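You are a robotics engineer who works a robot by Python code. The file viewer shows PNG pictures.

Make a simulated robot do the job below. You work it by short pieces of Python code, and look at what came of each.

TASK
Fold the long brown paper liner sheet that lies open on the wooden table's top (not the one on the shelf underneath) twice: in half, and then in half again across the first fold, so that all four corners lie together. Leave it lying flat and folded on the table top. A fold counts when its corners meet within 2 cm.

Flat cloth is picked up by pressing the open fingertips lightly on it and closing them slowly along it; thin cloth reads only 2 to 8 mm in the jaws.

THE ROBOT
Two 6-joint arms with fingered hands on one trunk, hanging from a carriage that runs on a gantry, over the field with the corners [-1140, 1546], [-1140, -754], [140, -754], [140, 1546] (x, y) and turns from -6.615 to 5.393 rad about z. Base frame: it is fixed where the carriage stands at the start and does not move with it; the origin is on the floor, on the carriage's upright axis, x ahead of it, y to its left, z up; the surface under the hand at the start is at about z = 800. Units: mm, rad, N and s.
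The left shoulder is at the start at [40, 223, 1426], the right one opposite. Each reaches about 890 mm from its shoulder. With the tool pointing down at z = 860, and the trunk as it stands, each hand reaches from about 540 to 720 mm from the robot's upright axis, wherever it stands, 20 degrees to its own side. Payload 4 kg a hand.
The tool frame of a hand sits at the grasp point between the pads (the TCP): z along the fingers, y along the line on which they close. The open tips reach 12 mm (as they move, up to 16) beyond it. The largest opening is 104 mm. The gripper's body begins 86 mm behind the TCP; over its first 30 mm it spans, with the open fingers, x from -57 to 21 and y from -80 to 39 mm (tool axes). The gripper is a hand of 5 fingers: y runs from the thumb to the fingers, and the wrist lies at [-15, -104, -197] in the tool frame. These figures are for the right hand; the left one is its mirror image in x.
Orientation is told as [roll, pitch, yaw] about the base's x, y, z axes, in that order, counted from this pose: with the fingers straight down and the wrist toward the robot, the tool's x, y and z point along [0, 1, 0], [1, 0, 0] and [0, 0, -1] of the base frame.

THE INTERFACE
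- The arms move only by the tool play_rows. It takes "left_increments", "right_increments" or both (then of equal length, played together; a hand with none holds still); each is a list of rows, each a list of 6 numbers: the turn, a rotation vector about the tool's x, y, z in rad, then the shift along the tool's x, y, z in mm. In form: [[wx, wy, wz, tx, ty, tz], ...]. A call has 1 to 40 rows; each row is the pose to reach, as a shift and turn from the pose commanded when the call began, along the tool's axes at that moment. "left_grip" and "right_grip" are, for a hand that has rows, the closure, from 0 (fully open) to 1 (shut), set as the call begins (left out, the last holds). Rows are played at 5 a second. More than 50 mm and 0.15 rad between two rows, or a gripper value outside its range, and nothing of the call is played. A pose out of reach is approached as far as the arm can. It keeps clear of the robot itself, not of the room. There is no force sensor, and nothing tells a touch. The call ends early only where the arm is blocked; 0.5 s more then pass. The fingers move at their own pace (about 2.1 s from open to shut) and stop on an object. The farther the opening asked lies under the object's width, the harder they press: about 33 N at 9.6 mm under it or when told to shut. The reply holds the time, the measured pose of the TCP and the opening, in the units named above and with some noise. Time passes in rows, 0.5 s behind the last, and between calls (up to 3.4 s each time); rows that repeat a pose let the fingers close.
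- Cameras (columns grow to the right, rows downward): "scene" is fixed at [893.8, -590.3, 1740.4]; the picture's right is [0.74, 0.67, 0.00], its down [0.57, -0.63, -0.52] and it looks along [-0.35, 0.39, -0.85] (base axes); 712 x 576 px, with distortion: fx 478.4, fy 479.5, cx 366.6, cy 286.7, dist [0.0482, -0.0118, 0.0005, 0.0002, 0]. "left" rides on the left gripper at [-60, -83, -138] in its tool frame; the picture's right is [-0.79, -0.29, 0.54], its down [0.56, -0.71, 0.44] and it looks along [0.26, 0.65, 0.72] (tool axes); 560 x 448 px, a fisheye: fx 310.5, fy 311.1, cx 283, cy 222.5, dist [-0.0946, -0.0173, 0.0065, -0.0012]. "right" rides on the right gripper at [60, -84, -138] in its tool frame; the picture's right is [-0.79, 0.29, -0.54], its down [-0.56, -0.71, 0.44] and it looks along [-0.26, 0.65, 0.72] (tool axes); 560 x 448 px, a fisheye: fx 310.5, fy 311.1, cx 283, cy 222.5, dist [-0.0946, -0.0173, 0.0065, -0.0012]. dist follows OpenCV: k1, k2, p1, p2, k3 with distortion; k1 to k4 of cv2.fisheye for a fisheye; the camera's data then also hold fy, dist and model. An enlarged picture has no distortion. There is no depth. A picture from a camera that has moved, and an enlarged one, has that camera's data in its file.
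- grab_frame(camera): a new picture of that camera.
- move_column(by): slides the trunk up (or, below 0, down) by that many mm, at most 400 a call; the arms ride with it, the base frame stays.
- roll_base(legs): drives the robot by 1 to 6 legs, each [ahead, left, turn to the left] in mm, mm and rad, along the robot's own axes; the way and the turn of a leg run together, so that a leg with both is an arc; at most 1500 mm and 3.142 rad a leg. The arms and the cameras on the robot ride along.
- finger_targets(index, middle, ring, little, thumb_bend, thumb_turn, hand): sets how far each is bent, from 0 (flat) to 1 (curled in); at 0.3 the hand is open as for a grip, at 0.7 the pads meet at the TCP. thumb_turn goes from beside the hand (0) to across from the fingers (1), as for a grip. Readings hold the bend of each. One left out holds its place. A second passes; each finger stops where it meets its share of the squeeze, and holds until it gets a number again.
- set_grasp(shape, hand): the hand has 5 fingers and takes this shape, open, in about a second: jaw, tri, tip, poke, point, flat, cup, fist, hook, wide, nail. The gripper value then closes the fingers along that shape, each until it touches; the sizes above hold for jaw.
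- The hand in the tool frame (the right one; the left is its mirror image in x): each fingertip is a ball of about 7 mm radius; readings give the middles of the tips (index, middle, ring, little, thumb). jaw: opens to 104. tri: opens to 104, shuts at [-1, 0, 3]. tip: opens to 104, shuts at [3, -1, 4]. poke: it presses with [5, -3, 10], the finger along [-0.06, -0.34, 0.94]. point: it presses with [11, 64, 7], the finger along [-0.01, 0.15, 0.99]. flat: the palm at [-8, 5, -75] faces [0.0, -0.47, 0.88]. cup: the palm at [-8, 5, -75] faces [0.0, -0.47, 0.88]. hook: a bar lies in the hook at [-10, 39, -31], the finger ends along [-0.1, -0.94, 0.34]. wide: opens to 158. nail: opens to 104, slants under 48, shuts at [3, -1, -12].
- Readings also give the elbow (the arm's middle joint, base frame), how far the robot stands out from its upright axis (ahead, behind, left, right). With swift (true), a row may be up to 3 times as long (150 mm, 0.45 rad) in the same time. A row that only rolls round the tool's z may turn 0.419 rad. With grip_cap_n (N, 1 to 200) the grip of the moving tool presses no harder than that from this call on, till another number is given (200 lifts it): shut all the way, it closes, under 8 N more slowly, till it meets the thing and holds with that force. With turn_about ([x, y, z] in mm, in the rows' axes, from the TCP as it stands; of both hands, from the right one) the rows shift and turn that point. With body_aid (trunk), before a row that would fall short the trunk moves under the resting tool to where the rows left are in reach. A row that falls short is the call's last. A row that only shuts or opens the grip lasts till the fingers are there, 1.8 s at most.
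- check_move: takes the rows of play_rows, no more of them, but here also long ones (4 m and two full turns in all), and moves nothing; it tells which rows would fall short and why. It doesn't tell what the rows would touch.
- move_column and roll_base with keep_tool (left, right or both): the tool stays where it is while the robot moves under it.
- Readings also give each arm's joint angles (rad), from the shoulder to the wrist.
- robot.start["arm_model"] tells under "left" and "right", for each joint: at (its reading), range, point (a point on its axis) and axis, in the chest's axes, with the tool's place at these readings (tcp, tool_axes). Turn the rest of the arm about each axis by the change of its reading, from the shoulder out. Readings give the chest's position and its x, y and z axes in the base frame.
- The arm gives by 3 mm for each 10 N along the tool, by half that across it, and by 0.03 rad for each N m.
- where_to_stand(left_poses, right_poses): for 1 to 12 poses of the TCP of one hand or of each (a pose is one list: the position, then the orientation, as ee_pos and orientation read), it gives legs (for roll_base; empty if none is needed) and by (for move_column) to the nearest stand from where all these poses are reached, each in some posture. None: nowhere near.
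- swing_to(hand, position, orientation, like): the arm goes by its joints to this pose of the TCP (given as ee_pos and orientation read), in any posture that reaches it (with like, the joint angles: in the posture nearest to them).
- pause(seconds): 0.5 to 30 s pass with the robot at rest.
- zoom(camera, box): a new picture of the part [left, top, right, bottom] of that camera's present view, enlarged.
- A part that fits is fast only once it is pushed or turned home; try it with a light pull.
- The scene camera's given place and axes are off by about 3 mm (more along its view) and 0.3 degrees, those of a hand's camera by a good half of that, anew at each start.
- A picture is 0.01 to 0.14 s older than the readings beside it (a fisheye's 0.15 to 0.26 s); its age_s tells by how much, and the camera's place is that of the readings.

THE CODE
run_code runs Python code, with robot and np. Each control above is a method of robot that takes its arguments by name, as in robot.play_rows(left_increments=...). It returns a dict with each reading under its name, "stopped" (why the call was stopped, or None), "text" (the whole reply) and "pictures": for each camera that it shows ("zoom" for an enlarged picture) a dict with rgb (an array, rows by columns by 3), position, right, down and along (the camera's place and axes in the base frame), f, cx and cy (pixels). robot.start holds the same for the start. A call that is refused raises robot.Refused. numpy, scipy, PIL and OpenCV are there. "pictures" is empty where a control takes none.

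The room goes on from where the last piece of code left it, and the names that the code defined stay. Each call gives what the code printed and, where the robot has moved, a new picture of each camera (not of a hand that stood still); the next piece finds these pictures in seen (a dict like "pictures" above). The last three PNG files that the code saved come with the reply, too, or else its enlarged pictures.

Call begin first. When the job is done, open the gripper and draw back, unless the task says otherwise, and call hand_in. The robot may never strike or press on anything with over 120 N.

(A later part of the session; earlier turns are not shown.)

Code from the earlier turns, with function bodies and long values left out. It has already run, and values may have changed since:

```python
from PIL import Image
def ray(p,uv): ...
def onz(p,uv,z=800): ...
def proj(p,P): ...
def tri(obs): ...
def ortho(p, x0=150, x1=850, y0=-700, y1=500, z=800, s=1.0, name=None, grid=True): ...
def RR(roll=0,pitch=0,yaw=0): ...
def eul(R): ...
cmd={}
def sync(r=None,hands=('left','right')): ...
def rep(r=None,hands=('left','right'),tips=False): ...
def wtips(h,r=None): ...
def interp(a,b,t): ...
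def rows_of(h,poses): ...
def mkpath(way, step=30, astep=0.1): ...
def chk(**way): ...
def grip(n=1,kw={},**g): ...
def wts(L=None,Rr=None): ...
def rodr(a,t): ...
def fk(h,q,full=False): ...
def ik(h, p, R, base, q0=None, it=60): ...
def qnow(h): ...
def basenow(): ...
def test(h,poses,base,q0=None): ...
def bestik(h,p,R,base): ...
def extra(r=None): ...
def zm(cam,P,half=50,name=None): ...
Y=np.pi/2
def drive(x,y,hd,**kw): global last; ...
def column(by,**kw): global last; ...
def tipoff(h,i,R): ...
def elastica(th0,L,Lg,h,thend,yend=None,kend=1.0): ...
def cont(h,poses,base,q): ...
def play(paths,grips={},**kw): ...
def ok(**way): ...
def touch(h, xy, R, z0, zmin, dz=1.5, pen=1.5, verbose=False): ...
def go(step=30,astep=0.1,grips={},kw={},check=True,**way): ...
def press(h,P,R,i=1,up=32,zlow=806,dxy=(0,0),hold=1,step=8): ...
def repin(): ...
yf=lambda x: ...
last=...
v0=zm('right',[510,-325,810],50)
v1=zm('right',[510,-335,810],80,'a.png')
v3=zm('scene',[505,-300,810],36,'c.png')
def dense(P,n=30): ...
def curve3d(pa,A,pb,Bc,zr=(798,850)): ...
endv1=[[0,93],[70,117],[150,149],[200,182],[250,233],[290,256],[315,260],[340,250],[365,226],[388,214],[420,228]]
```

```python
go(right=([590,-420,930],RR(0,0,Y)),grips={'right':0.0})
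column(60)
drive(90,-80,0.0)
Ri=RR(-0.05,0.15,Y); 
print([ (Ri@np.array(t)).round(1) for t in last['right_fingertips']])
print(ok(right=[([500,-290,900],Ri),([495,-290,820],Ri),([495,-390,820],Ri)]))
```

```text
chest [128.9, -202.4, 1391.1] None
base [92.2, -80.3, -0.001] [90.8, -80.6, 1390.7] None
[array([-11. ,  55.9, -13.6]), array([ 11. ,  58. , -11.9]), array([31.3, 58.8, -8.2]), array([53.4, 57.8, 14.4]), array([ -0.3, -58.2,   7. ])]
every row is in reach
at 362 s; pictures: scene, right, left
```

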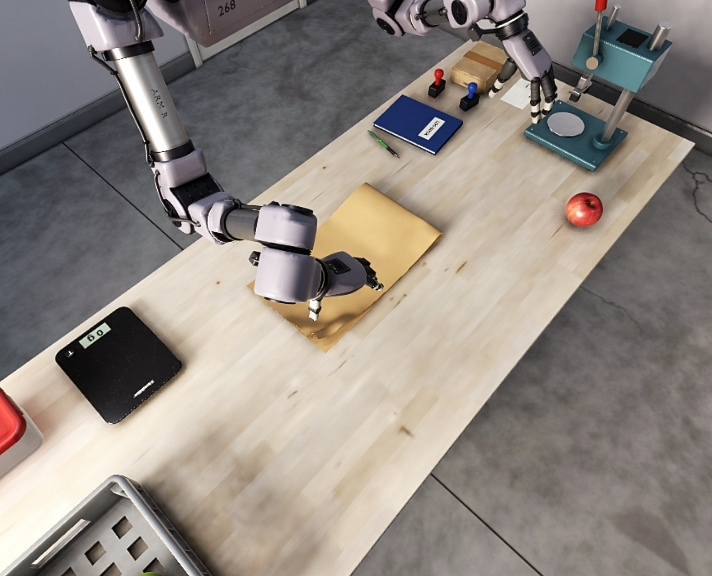

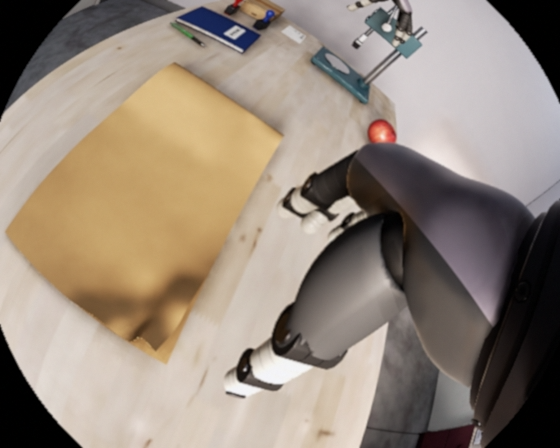

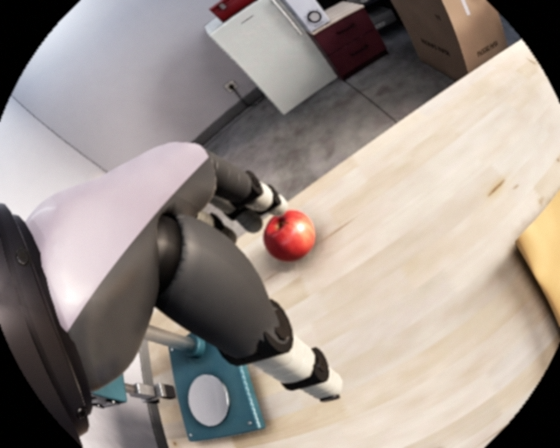

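```python
Ri=RR(0.07,0.33,Y)
print([ (Ri@np.array(t)).round(1) for t in last['right_fingertips']])
for y in (-240,-262,-283,-303,-322,-337):
    press('right',[505,y],Ri,up=36,zlow=805,hold=1)
    if y in(-283,): zm('right',[515,-310,805],90,'a.png')
zm('right',[515,-330,805],90,'b.png')
go(right=[(cmd['right'][0]+[0,0,50],None),([600,-400,880],RR(0,0.1,Y))])
w1=zm('right',[510,-325,810],70,'c.png')
```

```text
[array([-11.5,  53. , -22.1]), array([ 10.5,  54.5, -23.3]), array([ 31.2,  55.2, -22.2]), array([55.8, 57.3, -2.4]), array([ -0.5, -56. ,  17.3])]
press [ 505. -240.] give 1.6 tips z [808.6 808.6 808.7] tip [ 502.5 -239.8]
press [ 505. -262.] give 2.4 tips z [808.4 807.5 808.5] tip [ 506.1 -259. ]
press [ 505. -283.] give 3.0 tips z [809.7 809.9 809.8] tip [ 504.5 -280.3]
press [ 505. -303.] give 4.5 tips z [810.2 809.7 811.2] tip [ 505.2 -300.2]
press [ 505. -322.] give 2.8 tips z [810.7 809.1 810.2] tip [ 507.5 -318.8]
press [ 505. -337.] give 4.0 tips z [811.4 809.5 810.3] tip [ 505.3 -335.5]
at 387 s; pictures: scene, right, a.png, b.png, c.png
```

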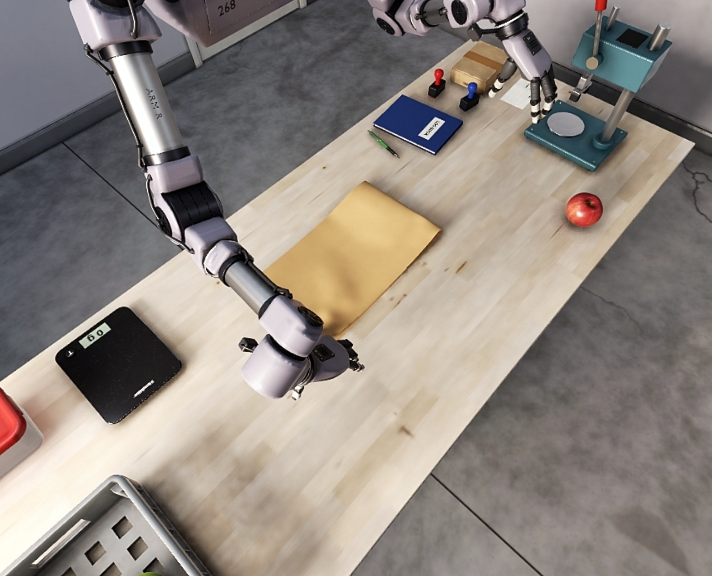

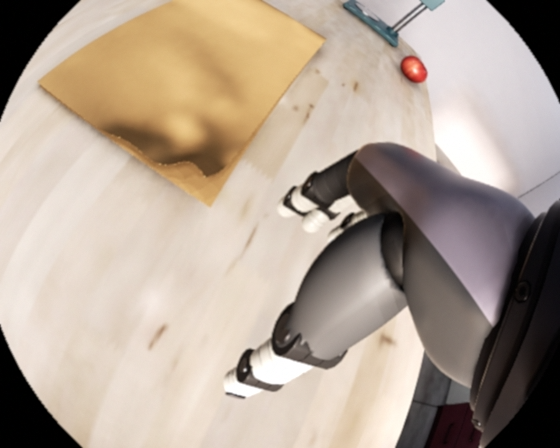

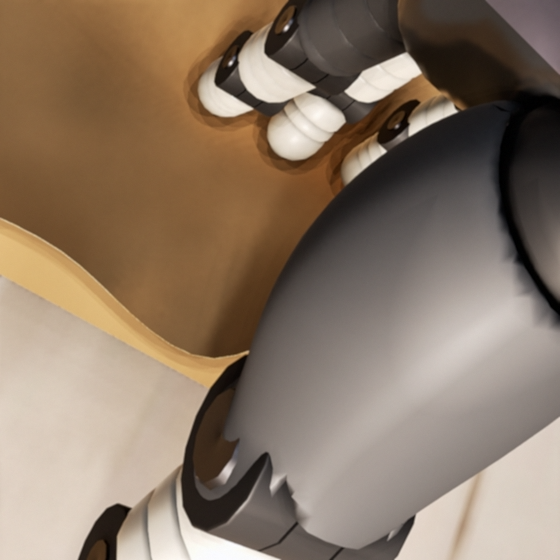

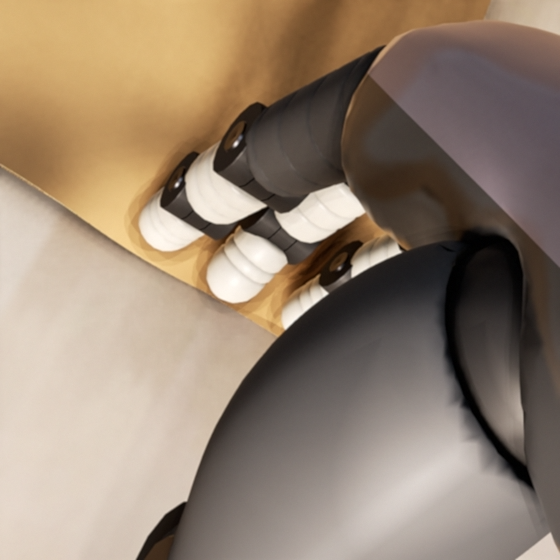

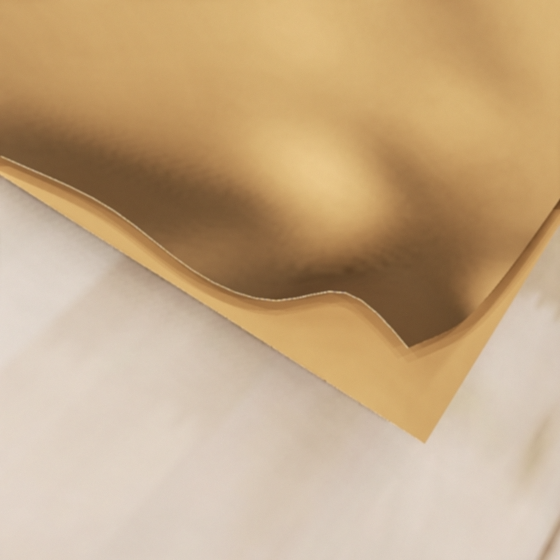

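```python
LOW=(np.array([570,-400,845.]),RR(0,-0.6,Y))
drive(125,-200,0.0); column(-60)
go(right=[([600,-430,900],RR(0,-0.3,Y)),LOW],grips={'right':0.7})
v1=zm('right',[505,-335,810],80,'a.png')
v3=zm('scene',[495,-305,810],36,'c.png')
```

```text
base [122.5, -198.1, 0.0] [124.3, -199.8, 1391.0] None
chest [124.4, -200.2, 1331.4] None
at 393 s; pictures: scene, right, left, a.png, c.png
```

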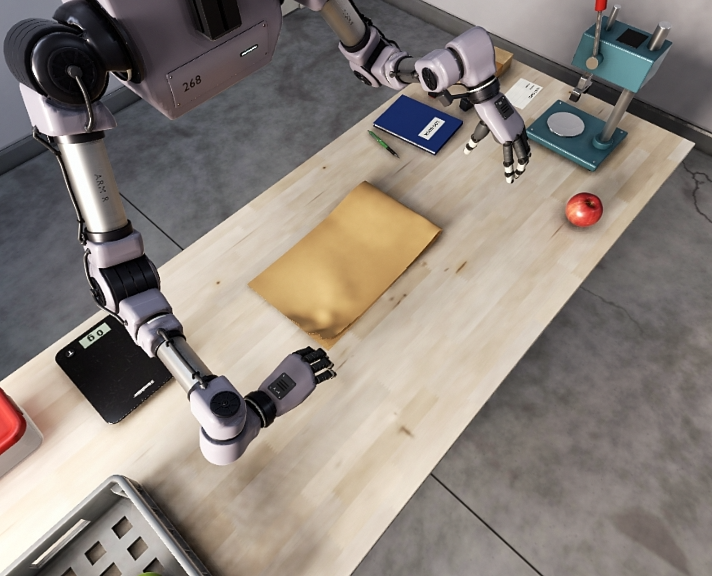

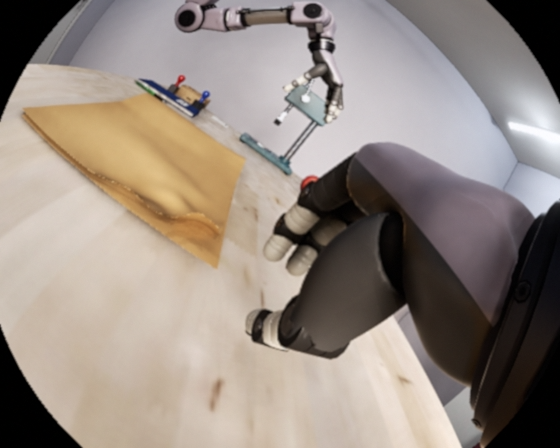

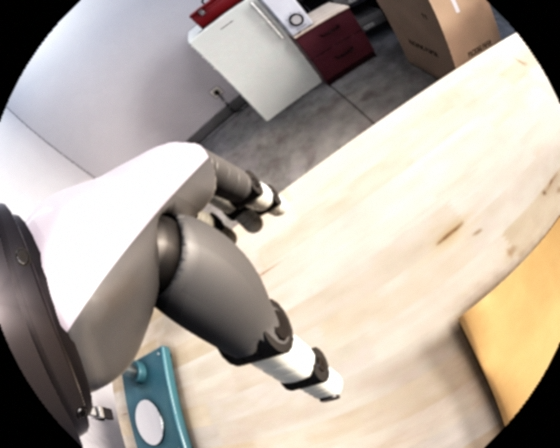

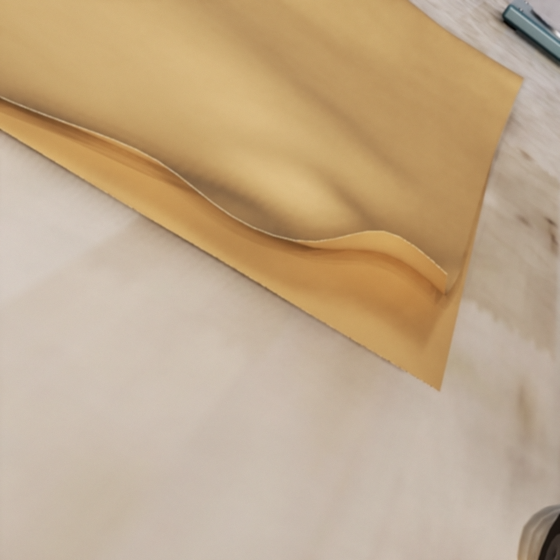

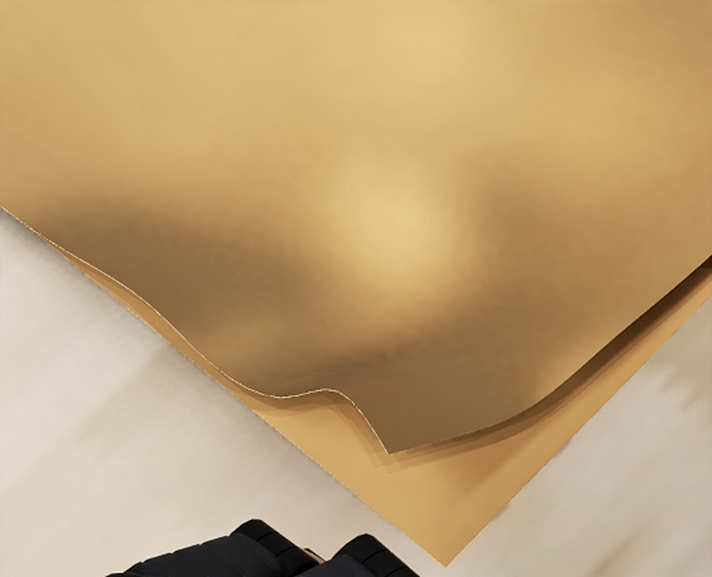

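```python
print('corner',tri([(v3,[388,454]),(v1,[447,275]),(w1,[408,348])]))
print('bottom',tri([(v3,[446,567]),(v1,[441,390]),(w1,[425,443])]))
endv1=[[0,97],[70,123],[150,156],[200,192],[240,220],[280,238],[305,241],[345,235],[383,231],[410,245],[447,275]]
print(curve3d(v3,[[0,207],[50,240],[100,270],[140,299],[180,338],[220,373],[260,394],[290,397],[327,390],[355,406],[388,454]],v1,endv1))
```

```text
corner (array([ 531.7, -331.6,  826.4]), [2.5132254222502146, 2.1329415238708167, 0.4871271216426725])
bottom (array([ 549. , -334.1,  798.3]), [2.716705000993086, 2.398134312916011, 0.3249917255089084])
[[ 421.4 -344.3  812.8   29.3]
 [ 434.8 -342.   810.8    0.5]
 [ 449.8 -340.3  813.2    0.4]
 [ 462.1 -339.6  814.2    0.4]
 [ 475.3 -340.1  813.5    0.3]
 [ 488.5 -340.4  814.5    0.4]
 [ 503.3 -341.   825.5    0.2]
 [ 510.8 -338.6  830.8    0.2]
 [ 514.5 -331.4  828.2    0.4]
 [ 521.4 -329.9  827.8    0.6]
 [ 533.7 -332.5  825.2   17.7]]
at 393 s; pictures: none, as the robot has not moved
```

```python
go(right=[([580,-430,920],RR(0,-0.3,Y)),([600,-480,990],RR(0,0,0.8))],grips={'right':0.0})
drive(0,-330,0.0)
sc=robot.grab_frame(camera='scene')['pictures']['scene']
ortho(sc,x0=50,x1=650,y0=-500,y1=200,s=1.4,name='o.png');
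```

```text
base [4.4, -325.2, 0.004] [3.0, -327.3, 1331.4] None
at 397 s; pictures: scene, right, left, o.png
```

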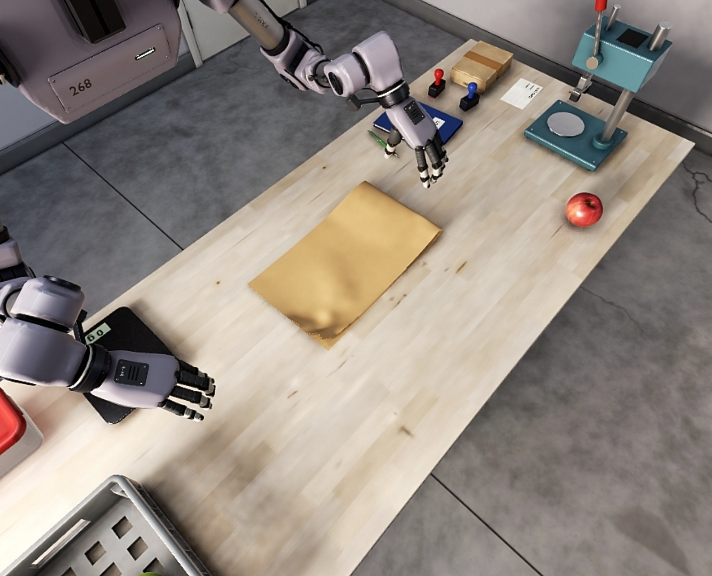

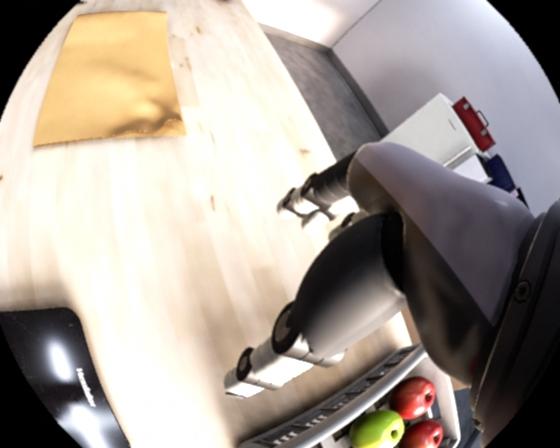

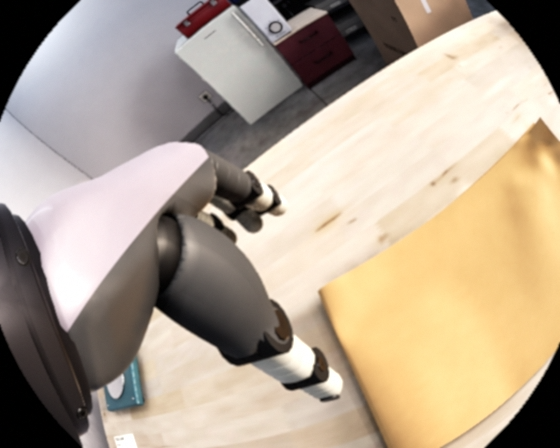

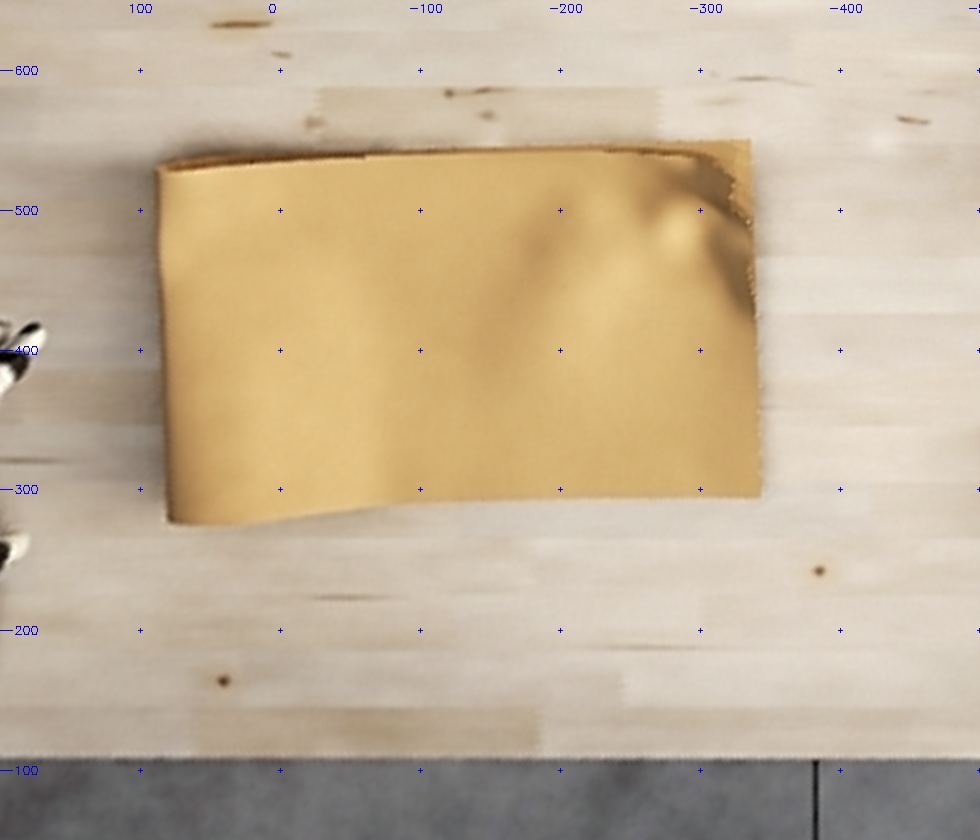

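```python
Cc=np.array([419,-131,0.])
def hp(a,z,dyaw=0): return (Cc+np.array([-176*np.sin(a),176*np.cos(a),z]),RR(0,-0.02,a+dyaw))
arc=[hp(a,810.8) for a in np.linspace(0.027,-1.57,41)]
print(ok(left=arc[::4]))
go(left=[(hp(0.027,870)[0]+[0,-5,0],hp(0.027,0)[1])])
go(left=[hp(0.027,820),arc[0]],step=6); rep(hands=['left'],tips=True)
play({'left':arc[1:21]}); rep(hands=['left'],tips=True)
```

```text
every row is in reach
left [414.4  45.7 810. ] d [ 0.2  0.8 -0.8] ori [0.001, -0.014, 0.027] w 101.7 bend [0.3, 0.3, 0.3, 0.31, 0.32, 0.98]
   tips [[472.4, 35.6, 807.9], [473.9, 57.3, 807.5], [472.3, 78.6, 810.4], [465.0, 101.2, 827.6], [355.1, 44.6, 808.5]]
left [543.2  -6.1 810.9] d [ 1.5 -1.3  0.1] ori [0.001, -0.02, -0.77] w 97.7 bend [0.3, 0.3, 0.3, 0.31, 0.34, 0.98]
   tips [[576.5, -54.7, 809.1], [593.1, -40.6, 808.8], [607.2, -24.6, 811.6], [618.1, -3.4, 828.8], [501.0, 35.5, 809.0]]
at 406 s; pictures: scene, left
```

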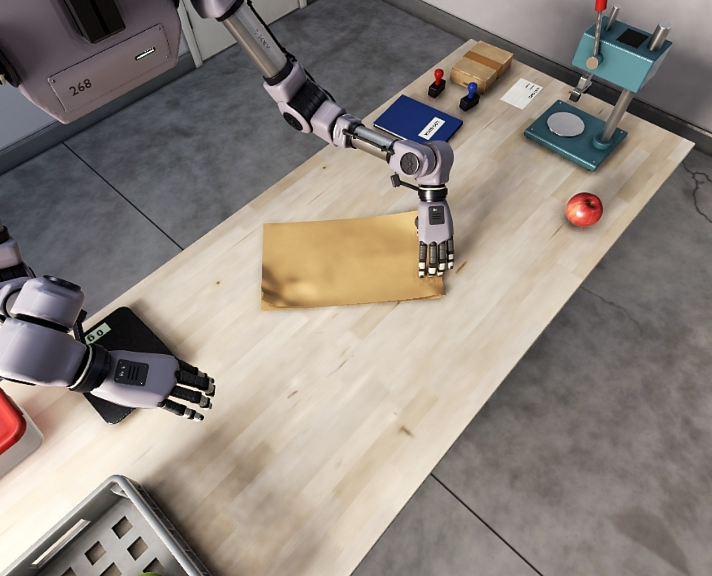

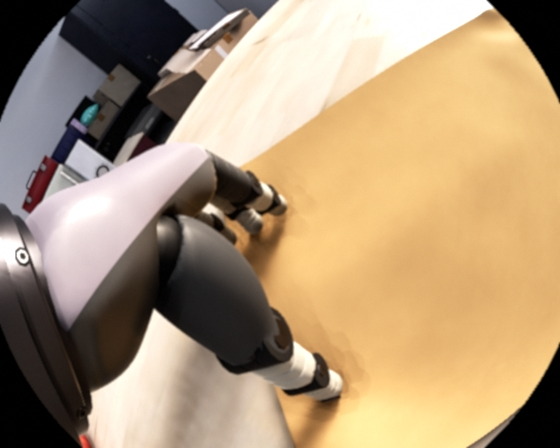

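```python
play({'left':arc[21:]}); rep(hands=['left'],tips=True)
go(left=[(cmd['left'][0]+[0,0,50],None),([520,-20,950],RR(0,0,-0.6)),([440,0,1000],RR(0,0,0))])
drive(20,30,0.0)
sc=robot.grab_frame(camera='scene')['pictures']['scene']
ortho(sc,x0=50,x1=700,y0=-450,y1=250,s=1.4,name='o.png');
```

```text
left [ 594.4 -129.6  810.9] d [-0.6  1.3  0.1] ori [0.003, -0.017, -1.568] w 96.3 bend [0.3, 0.3, 0.3, 0.31, 0.35, 0.98]
   tips [[582.9, -187.4, 808.9], [604.6, -189.4, 808.6], [625.9, -188.3, 811.5], [648.6, -181.5, 828.7], [594.7, -70.9, 808.8]]
base [15.7, 25.3, -0.001] [19.4, 27.2, 1330.0] None
at 420 s; pictures: scene, right, left, o.png
```

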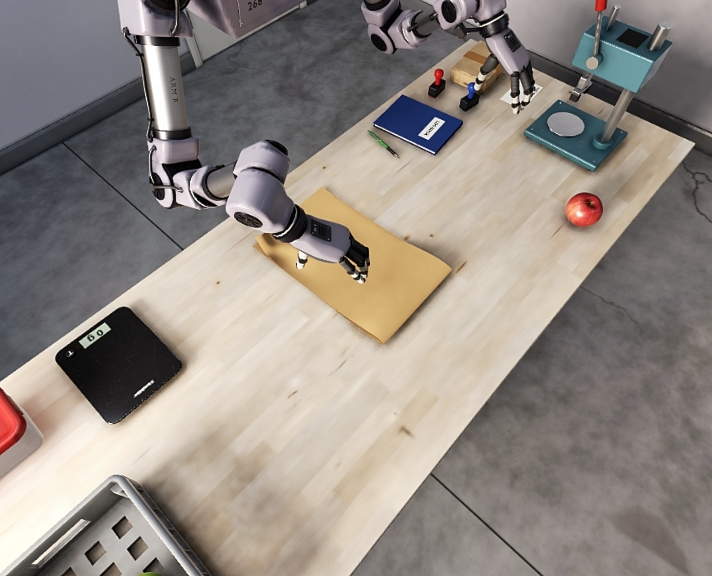

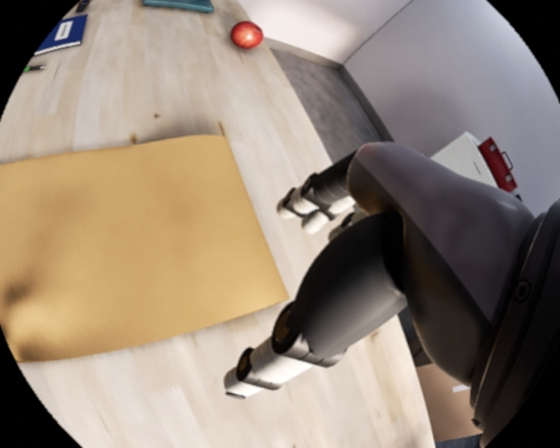

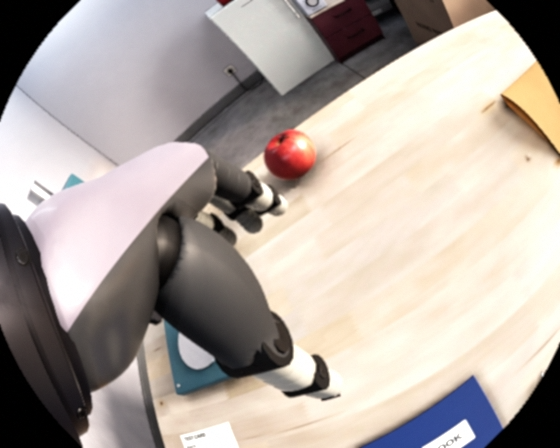

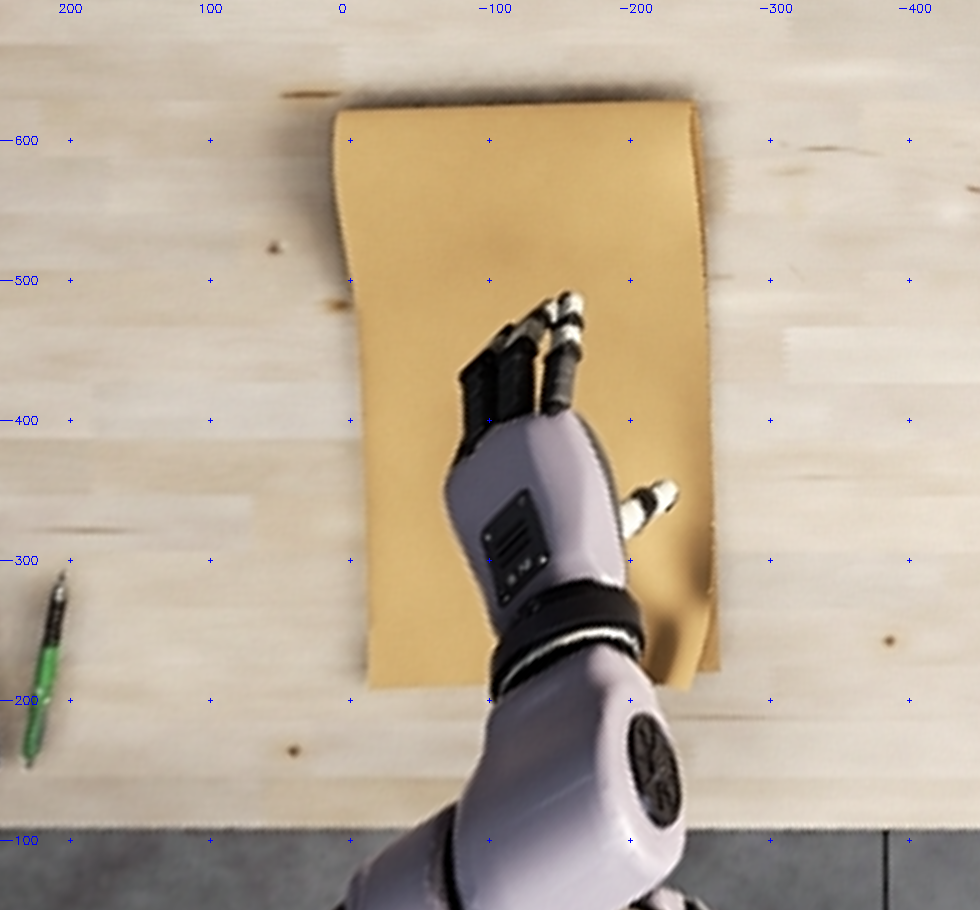

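```python
Cc=np.array([424,-131,0.])
arc=[hp(a,810.8,np.pi) for a in np.linspace(-1.535,-np.pi,41)]
print(ok(right=[hp(-1.535,880,np.pi)]+arc[::4]))
go(right=[(hp(-1.535,875)[0]+[-5,0,0],hp(-1.535,0,np.pi)[1])])
go(right=[hp(-1.535,820,np.pi),arc[0]],step=6); rep(hands=['right'],tips=True)
play({'right':arc[1:21]}); rep(hands=['right'],tips=True)
play({'right':arc[21:]}); rep(hands=['right'],tips=True)
sc=robot.grab_frame(camera='scene')['pictures']['scene']
ortho(sc,x0=50,x1=700,y0=-450,y1=250,s=1.4,name='o.png');
```

```text
every row is in reach
right [ 598.9 -124.9  811.3] d [-1.  -0.2  0.5] ori [-0.001, -0.02, 1.608] w 98.6 bend [0.31, 0.3, 0.3, 0.31, 0.33, 0.98]
   tips [[585.6, -68.9, 807.4], [607.3, -65.6, 808.7], [627.1, -64.7, 812.8], [652.1, -70.4, 830.7], [601.2, -183.6, 808.5]]
right [ 551.8 -254.   812.2] d [ 1.1 -0.8  1.4] ori [0.001, -0.018, 0.799] w 98.6 bend [0.31, 0.3, 0.3, 0.31, 0.33, 0.98]
   tips [[583.2, -205.7, 808.2], [600.5, -219.1, 809.5], [614.8, -232.9, 813.5], [628.0, -254.8, 831.4], [510.9, -296.2, 809.5]]
right [ 424.2 -308.4  813.3] d [ 0.2 -1.4  2.5] ori [0.002, -0.021, 0.0] w 98.6 bend [0.31, 0.3, 0.3, 0.31, 0.33, 0.98]
   tips [[480.7, -297.2, 809.5], [483.2, -319.0, 810.7], [483.3, -338.8, 814.8], [476.7, -363.6, 832.6], [365.4, -308.5, 810.5]]
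at 437 s; pictures: scene, right, o.png
```

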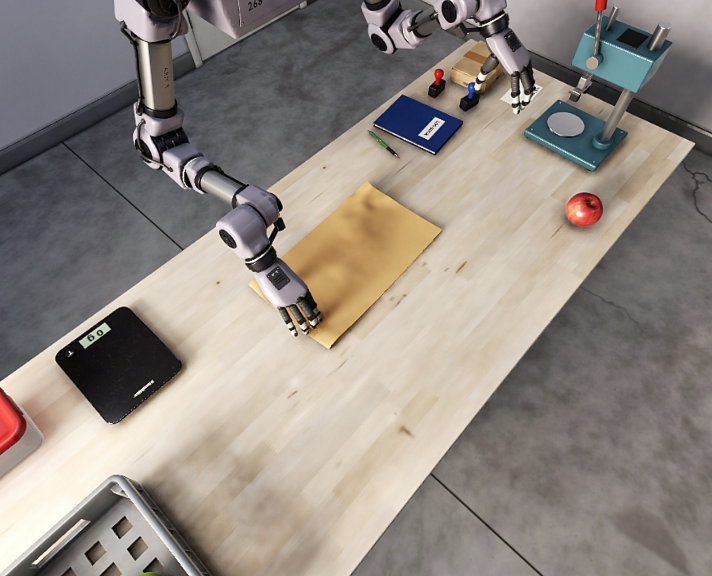

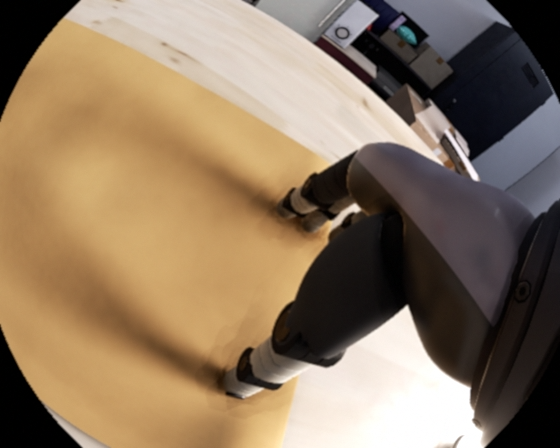

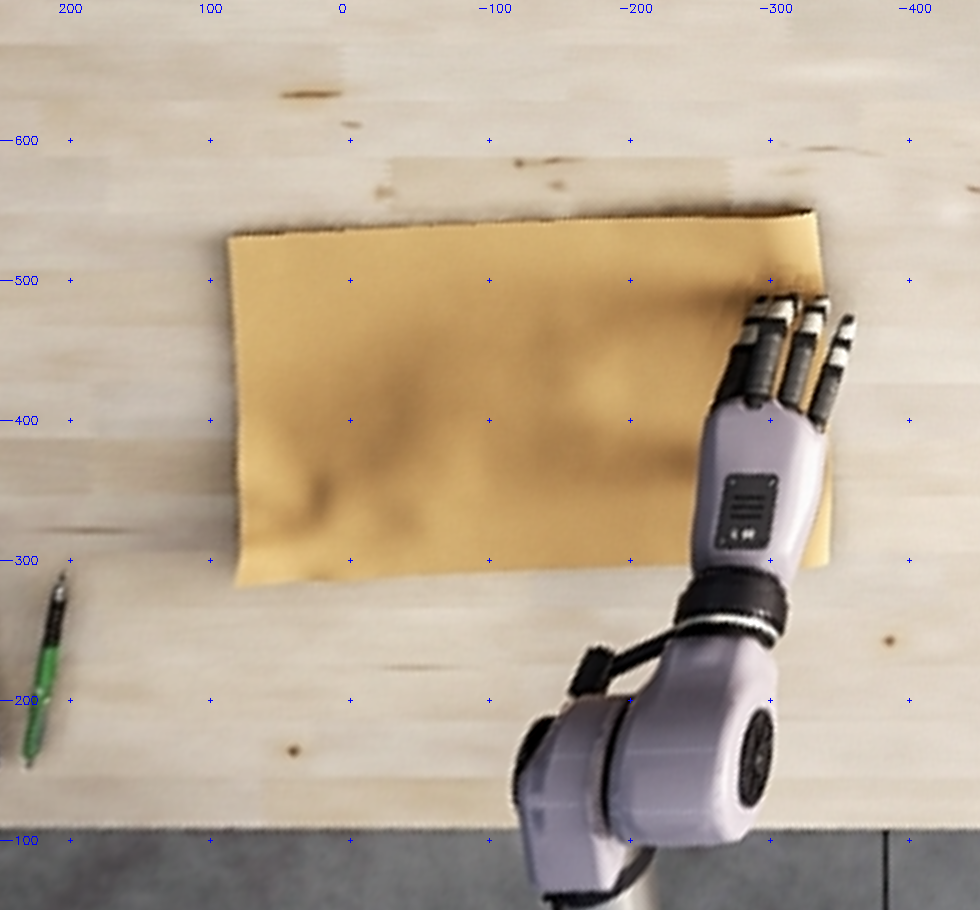

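```python
go(right=(cmd['right'][0]+[0,0,70],None),step=10)
drive(-225,10,0.0,keep_tool='right')
sc=robot.grab_frame(camera='scene')['pictures']['scene']
Rd=RR(0,-0.012,0.04)
go(right=[([424,-303,860],Rd),([424,-306,820],Rd)],step=15); go(right=([424,-306,811.3],Rd),step=4); rep(hands=['right'],tips=True)
go(right=([260,-345,811.3],RR(0,-0.012,0.0)),step=7,astep=0.01); rep(hands=['right'],tips=True)
sc=robot.grab_frame(camera='scene')['pictures']['scene']
ortho(sc,x0=0,x1=500,y0=-450,y1=250,s=1.4,name='o.png');
```

```text
base [-215.3, 13.9, -0.007] [-217.0, 12.6, 1330.4] None
right [ 422.  -304.   810.8] d [-2.   2.  -0.5] ori [0.0, -0.015, 0.039] w 98.6 bend [0.31, 0.3, 0.3, 0.31, 0.33, 0.98]
   tips [[478.0, -290.6, 806.6], [481.3, -312.3, 807.9], [482.2, -332.1, 812.0], [476.7, -357.1, 829.9], [363.3, -306.4, 808.3]]
right [ 260.3 -343.2  811.8] d [0.3 1.8 0.5] ori [0.001, -0.015, 0.004] w 96.3 bend [0.31, 0.3, 0.3, 0.31, 0.35, 0.97]
   tips [[316.7, -331.8, 807.7], [320.3, -352.6, 808.5], [319.5, -373.4, 813.0], [313.1, -398.2, 830.8], [201.0, -342.5, 809.7]]
at 456 s; pictures: scene, right, left, o.png
```

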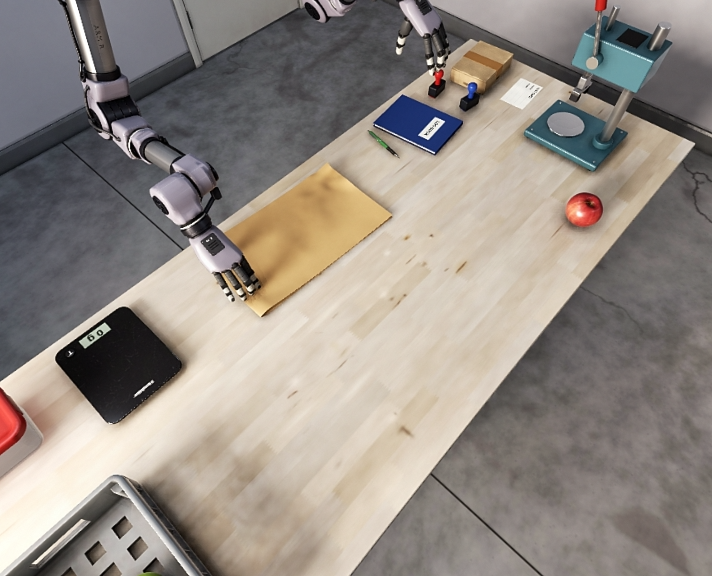

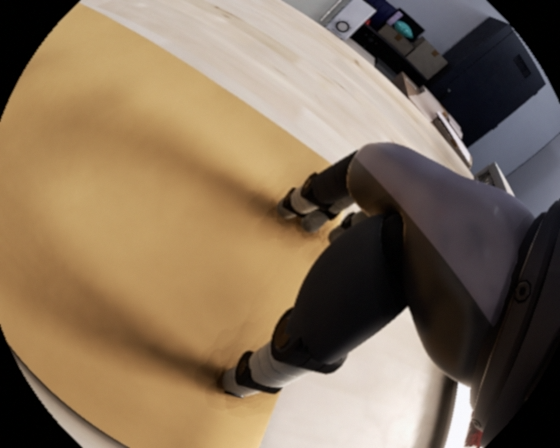

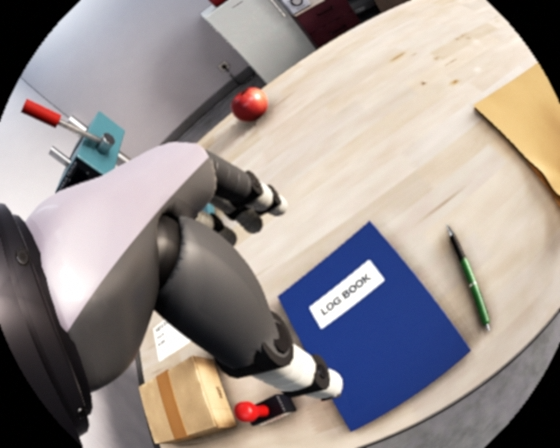

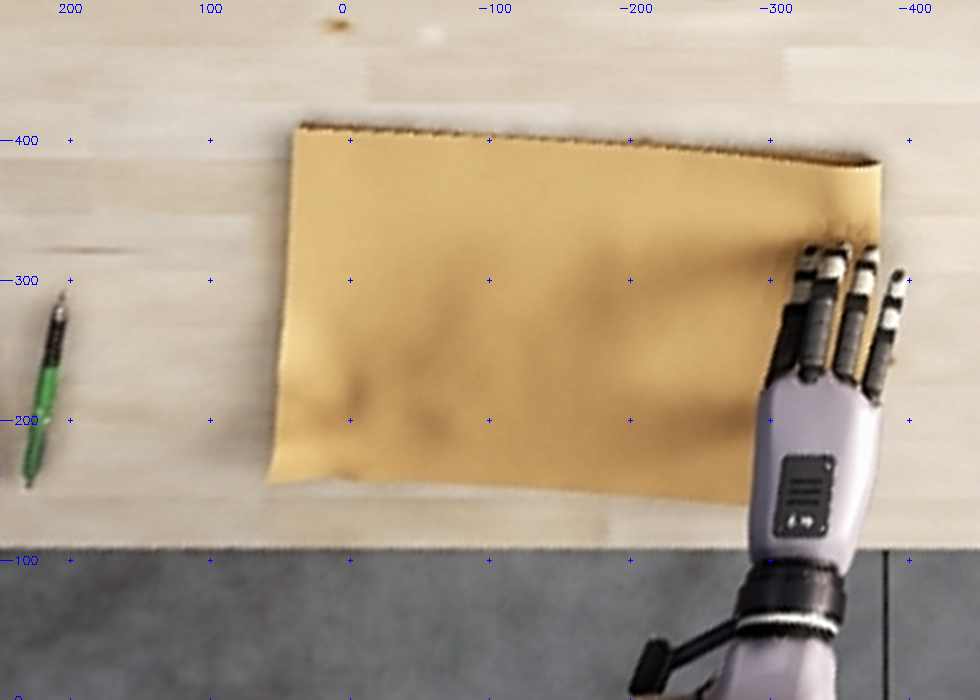

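```python
go(right=([190,-345,811.3],RR(0,-0.012,0.07)),step=4,astep=0.005); rep(hands=['right'],tips=True)
go(left=([190,150,930],RR(0,0,-0.5)))
sc=robot.grab_frame(camera='scene')['pictures']['scene']
ortho(sc,x0=0,x1=500,y0=-450,y1=250,s=1.4,name='o.png');
```

```text
right [ 189.8 -341.8  812.2] d [-0.2  3.2  0.9] ori [0.001, -0.016, 0.071] w 96.3 bend [0.31, 0.3, 0.3, 0.31, 0.35, 0.97]
   tips [[245.3, -326.6, 808.1], [250.3, -347.1, 808.9], [250.9, -367.9, 813.4], [246.2, -393.1, 831.3], [130.6, -345.1, 810.1]]
left hand would fall short: row 1 (row 1: the arm would meet the robot's body; short by 67.0 mm and 0.157 rad; another posture of the arm reaches the last pose; with body_aid the robot looks for a pla
Traceback (most recent call last):
  File "code77", line 3, in <module>
    go(left=([190,150,930],RR(0,0,-0.5)))
    ~~^^^^^^^^^^^^^^^^^^^^^^^^^^^^^^^^^^^
  File "code36", line 6, in go
    if 'every row' not in t: print(t); raise RuntimeError('not in reach')
                                       ^^^^^^^^^^^^^^^^^^^^^^^^^^^^^^^^^^
RuntimeError: not in reach
at 463 s; pictures: scene, right
```

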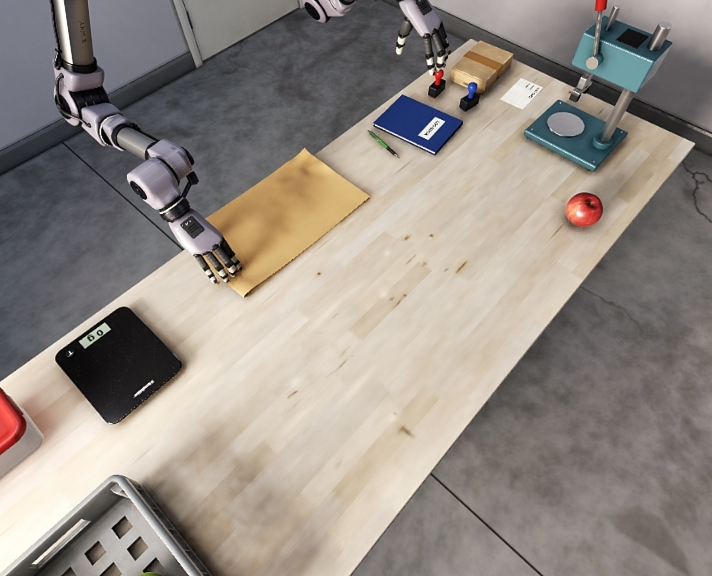

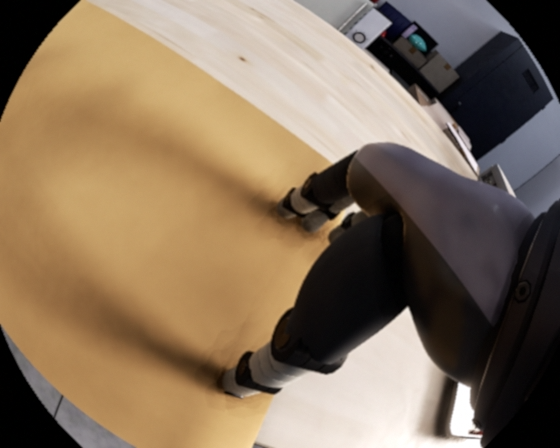

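```python
go(right=[(cmd['right'][0]+[0,0,50],None),([230,-345,980],RR())],step=15)
drive(-420,-250,0.0)
go(left=([60,110,900],RR(0,-0.3,-0.3)))
sc=robot.grab_frame(camera='scene')['pictures']['scene']
ortho(sc,x0=0,x1=400,y0=-450,y1=150,s=1.7,name='o.png');
a=zm('left',[100,0,805],90,'a.png')
```

```text
base [-421.3, -252.4, -0.008] [-424.3, -252.4, 1331.2] None
at 475 s; pictures: scene, right, left, o.png, a.png
```

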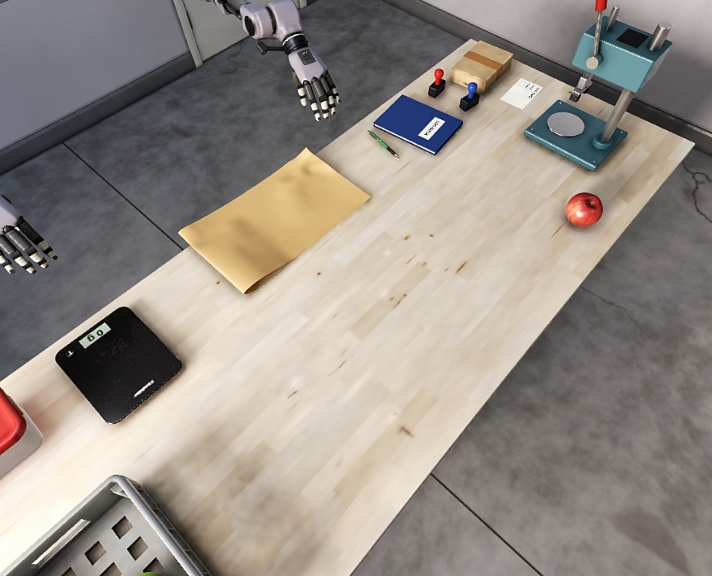

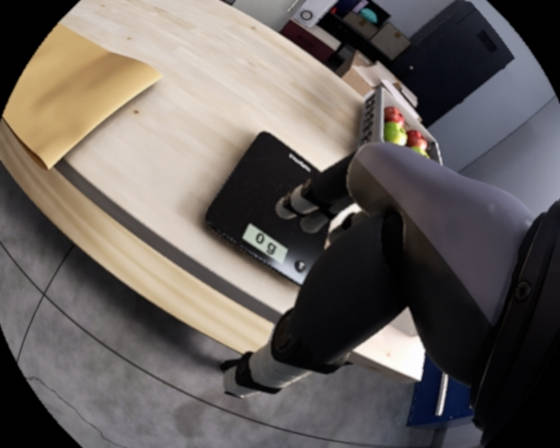

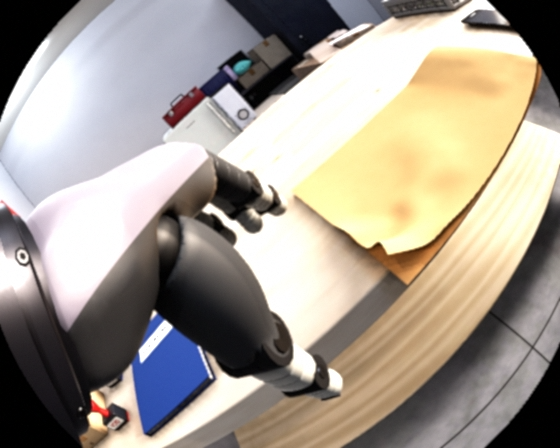

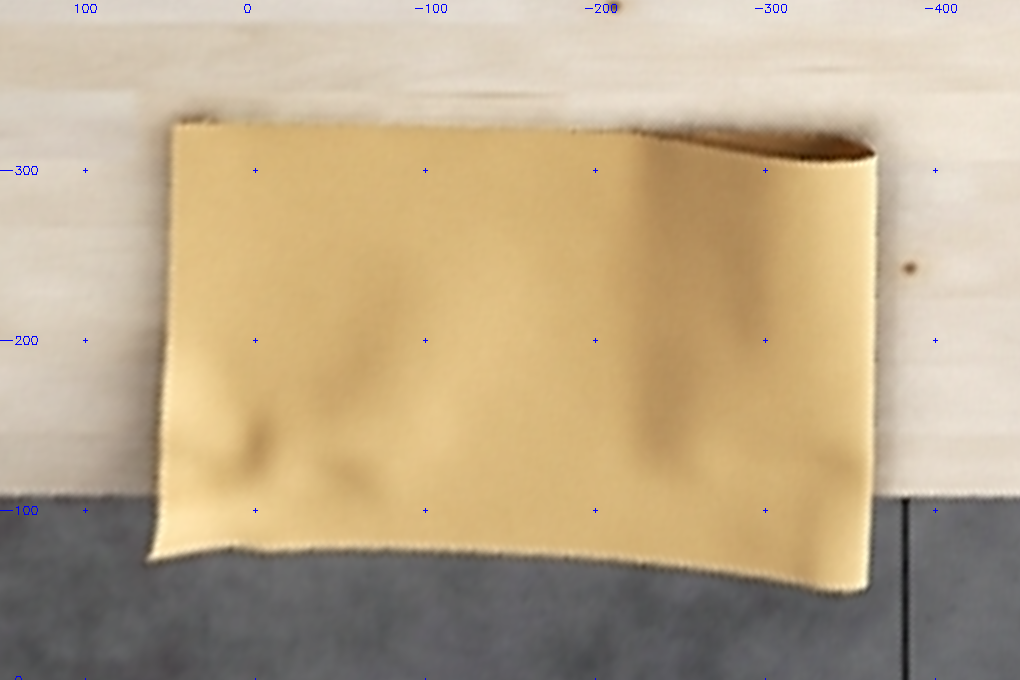

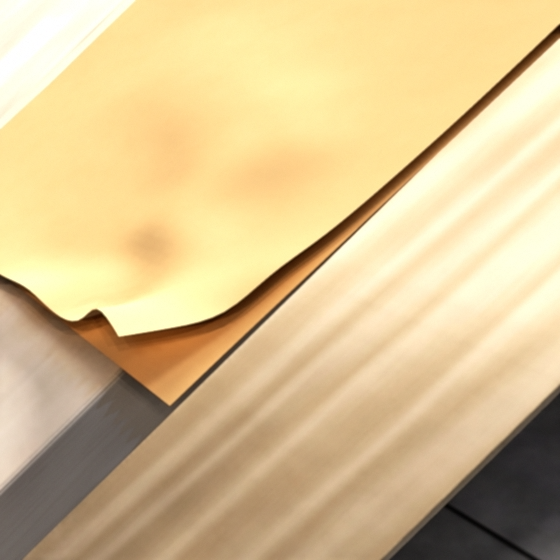

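```python
print('bottom near corner',onz(a,[[171,406]],800),'table edge',onz(a,[[122,371],[0,489]],800))
go(left=([260,110,900],RR(0,0,-0.9)))
a1=zm('left',[325,45,800],45,'a.png')
a2=zm('left',[100,40,800],60,'b.png')
a3=zm('scene',[320,-360,800],25,'c.png')
```

```text
bottom near corner [[ 73.2  50.5 800. ]] table edge [[100.1  51.1 800. ]
 [100.5 120.8 800. ]]
left hand would fall short: row 1 (row 1: the arm is stretched; short by 9.0 mm and 0.035 rad; the last pose is in reach with the trunk moved by -50.0 mm; with body_aid the robot looks for a place fro
Traceback (most recent call last):
  File "code79", line 3, in <module>
    go(left=([260,110,900],RR(0,0,-0.9)))
    ~~^^^^^^^^^^^^^^^^^^^^^^^^^^^^^^^^^^^
  File "code36", line 6, in go
    if 'every row' not in t: print(t); raise RuntimeError('not in reach')
                                       ^^^^^^^^^^^^^^^^^^^^^^^^^^^^^^^^^^
RuntimeError: not in reach
at 477 s; pictures: scene
```

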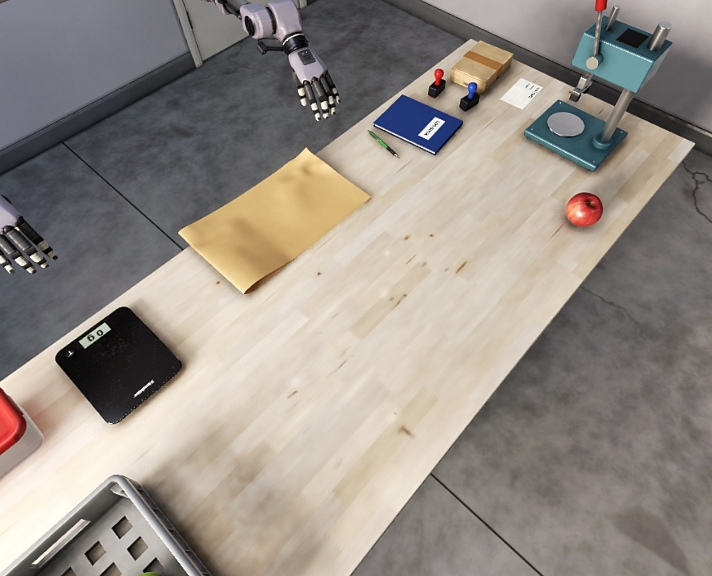

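```python
drive(-350,-250,0.0)
go(left=([260,110,900],RR(0,0,-0.9)))
a1=zm('left',[322,45,800],45,'a.png')
a2=zm('left',[100,40,800],60,'b.png')
a3=zm('scene',[320,-360,800],25,'c.png')
```

```text
base [-350.9, -248.4, -0.009] [-352.8, -250.0, 1332.2] None
at 484 s; pictures: scene, right, left, a.png, b.png, c.png
```

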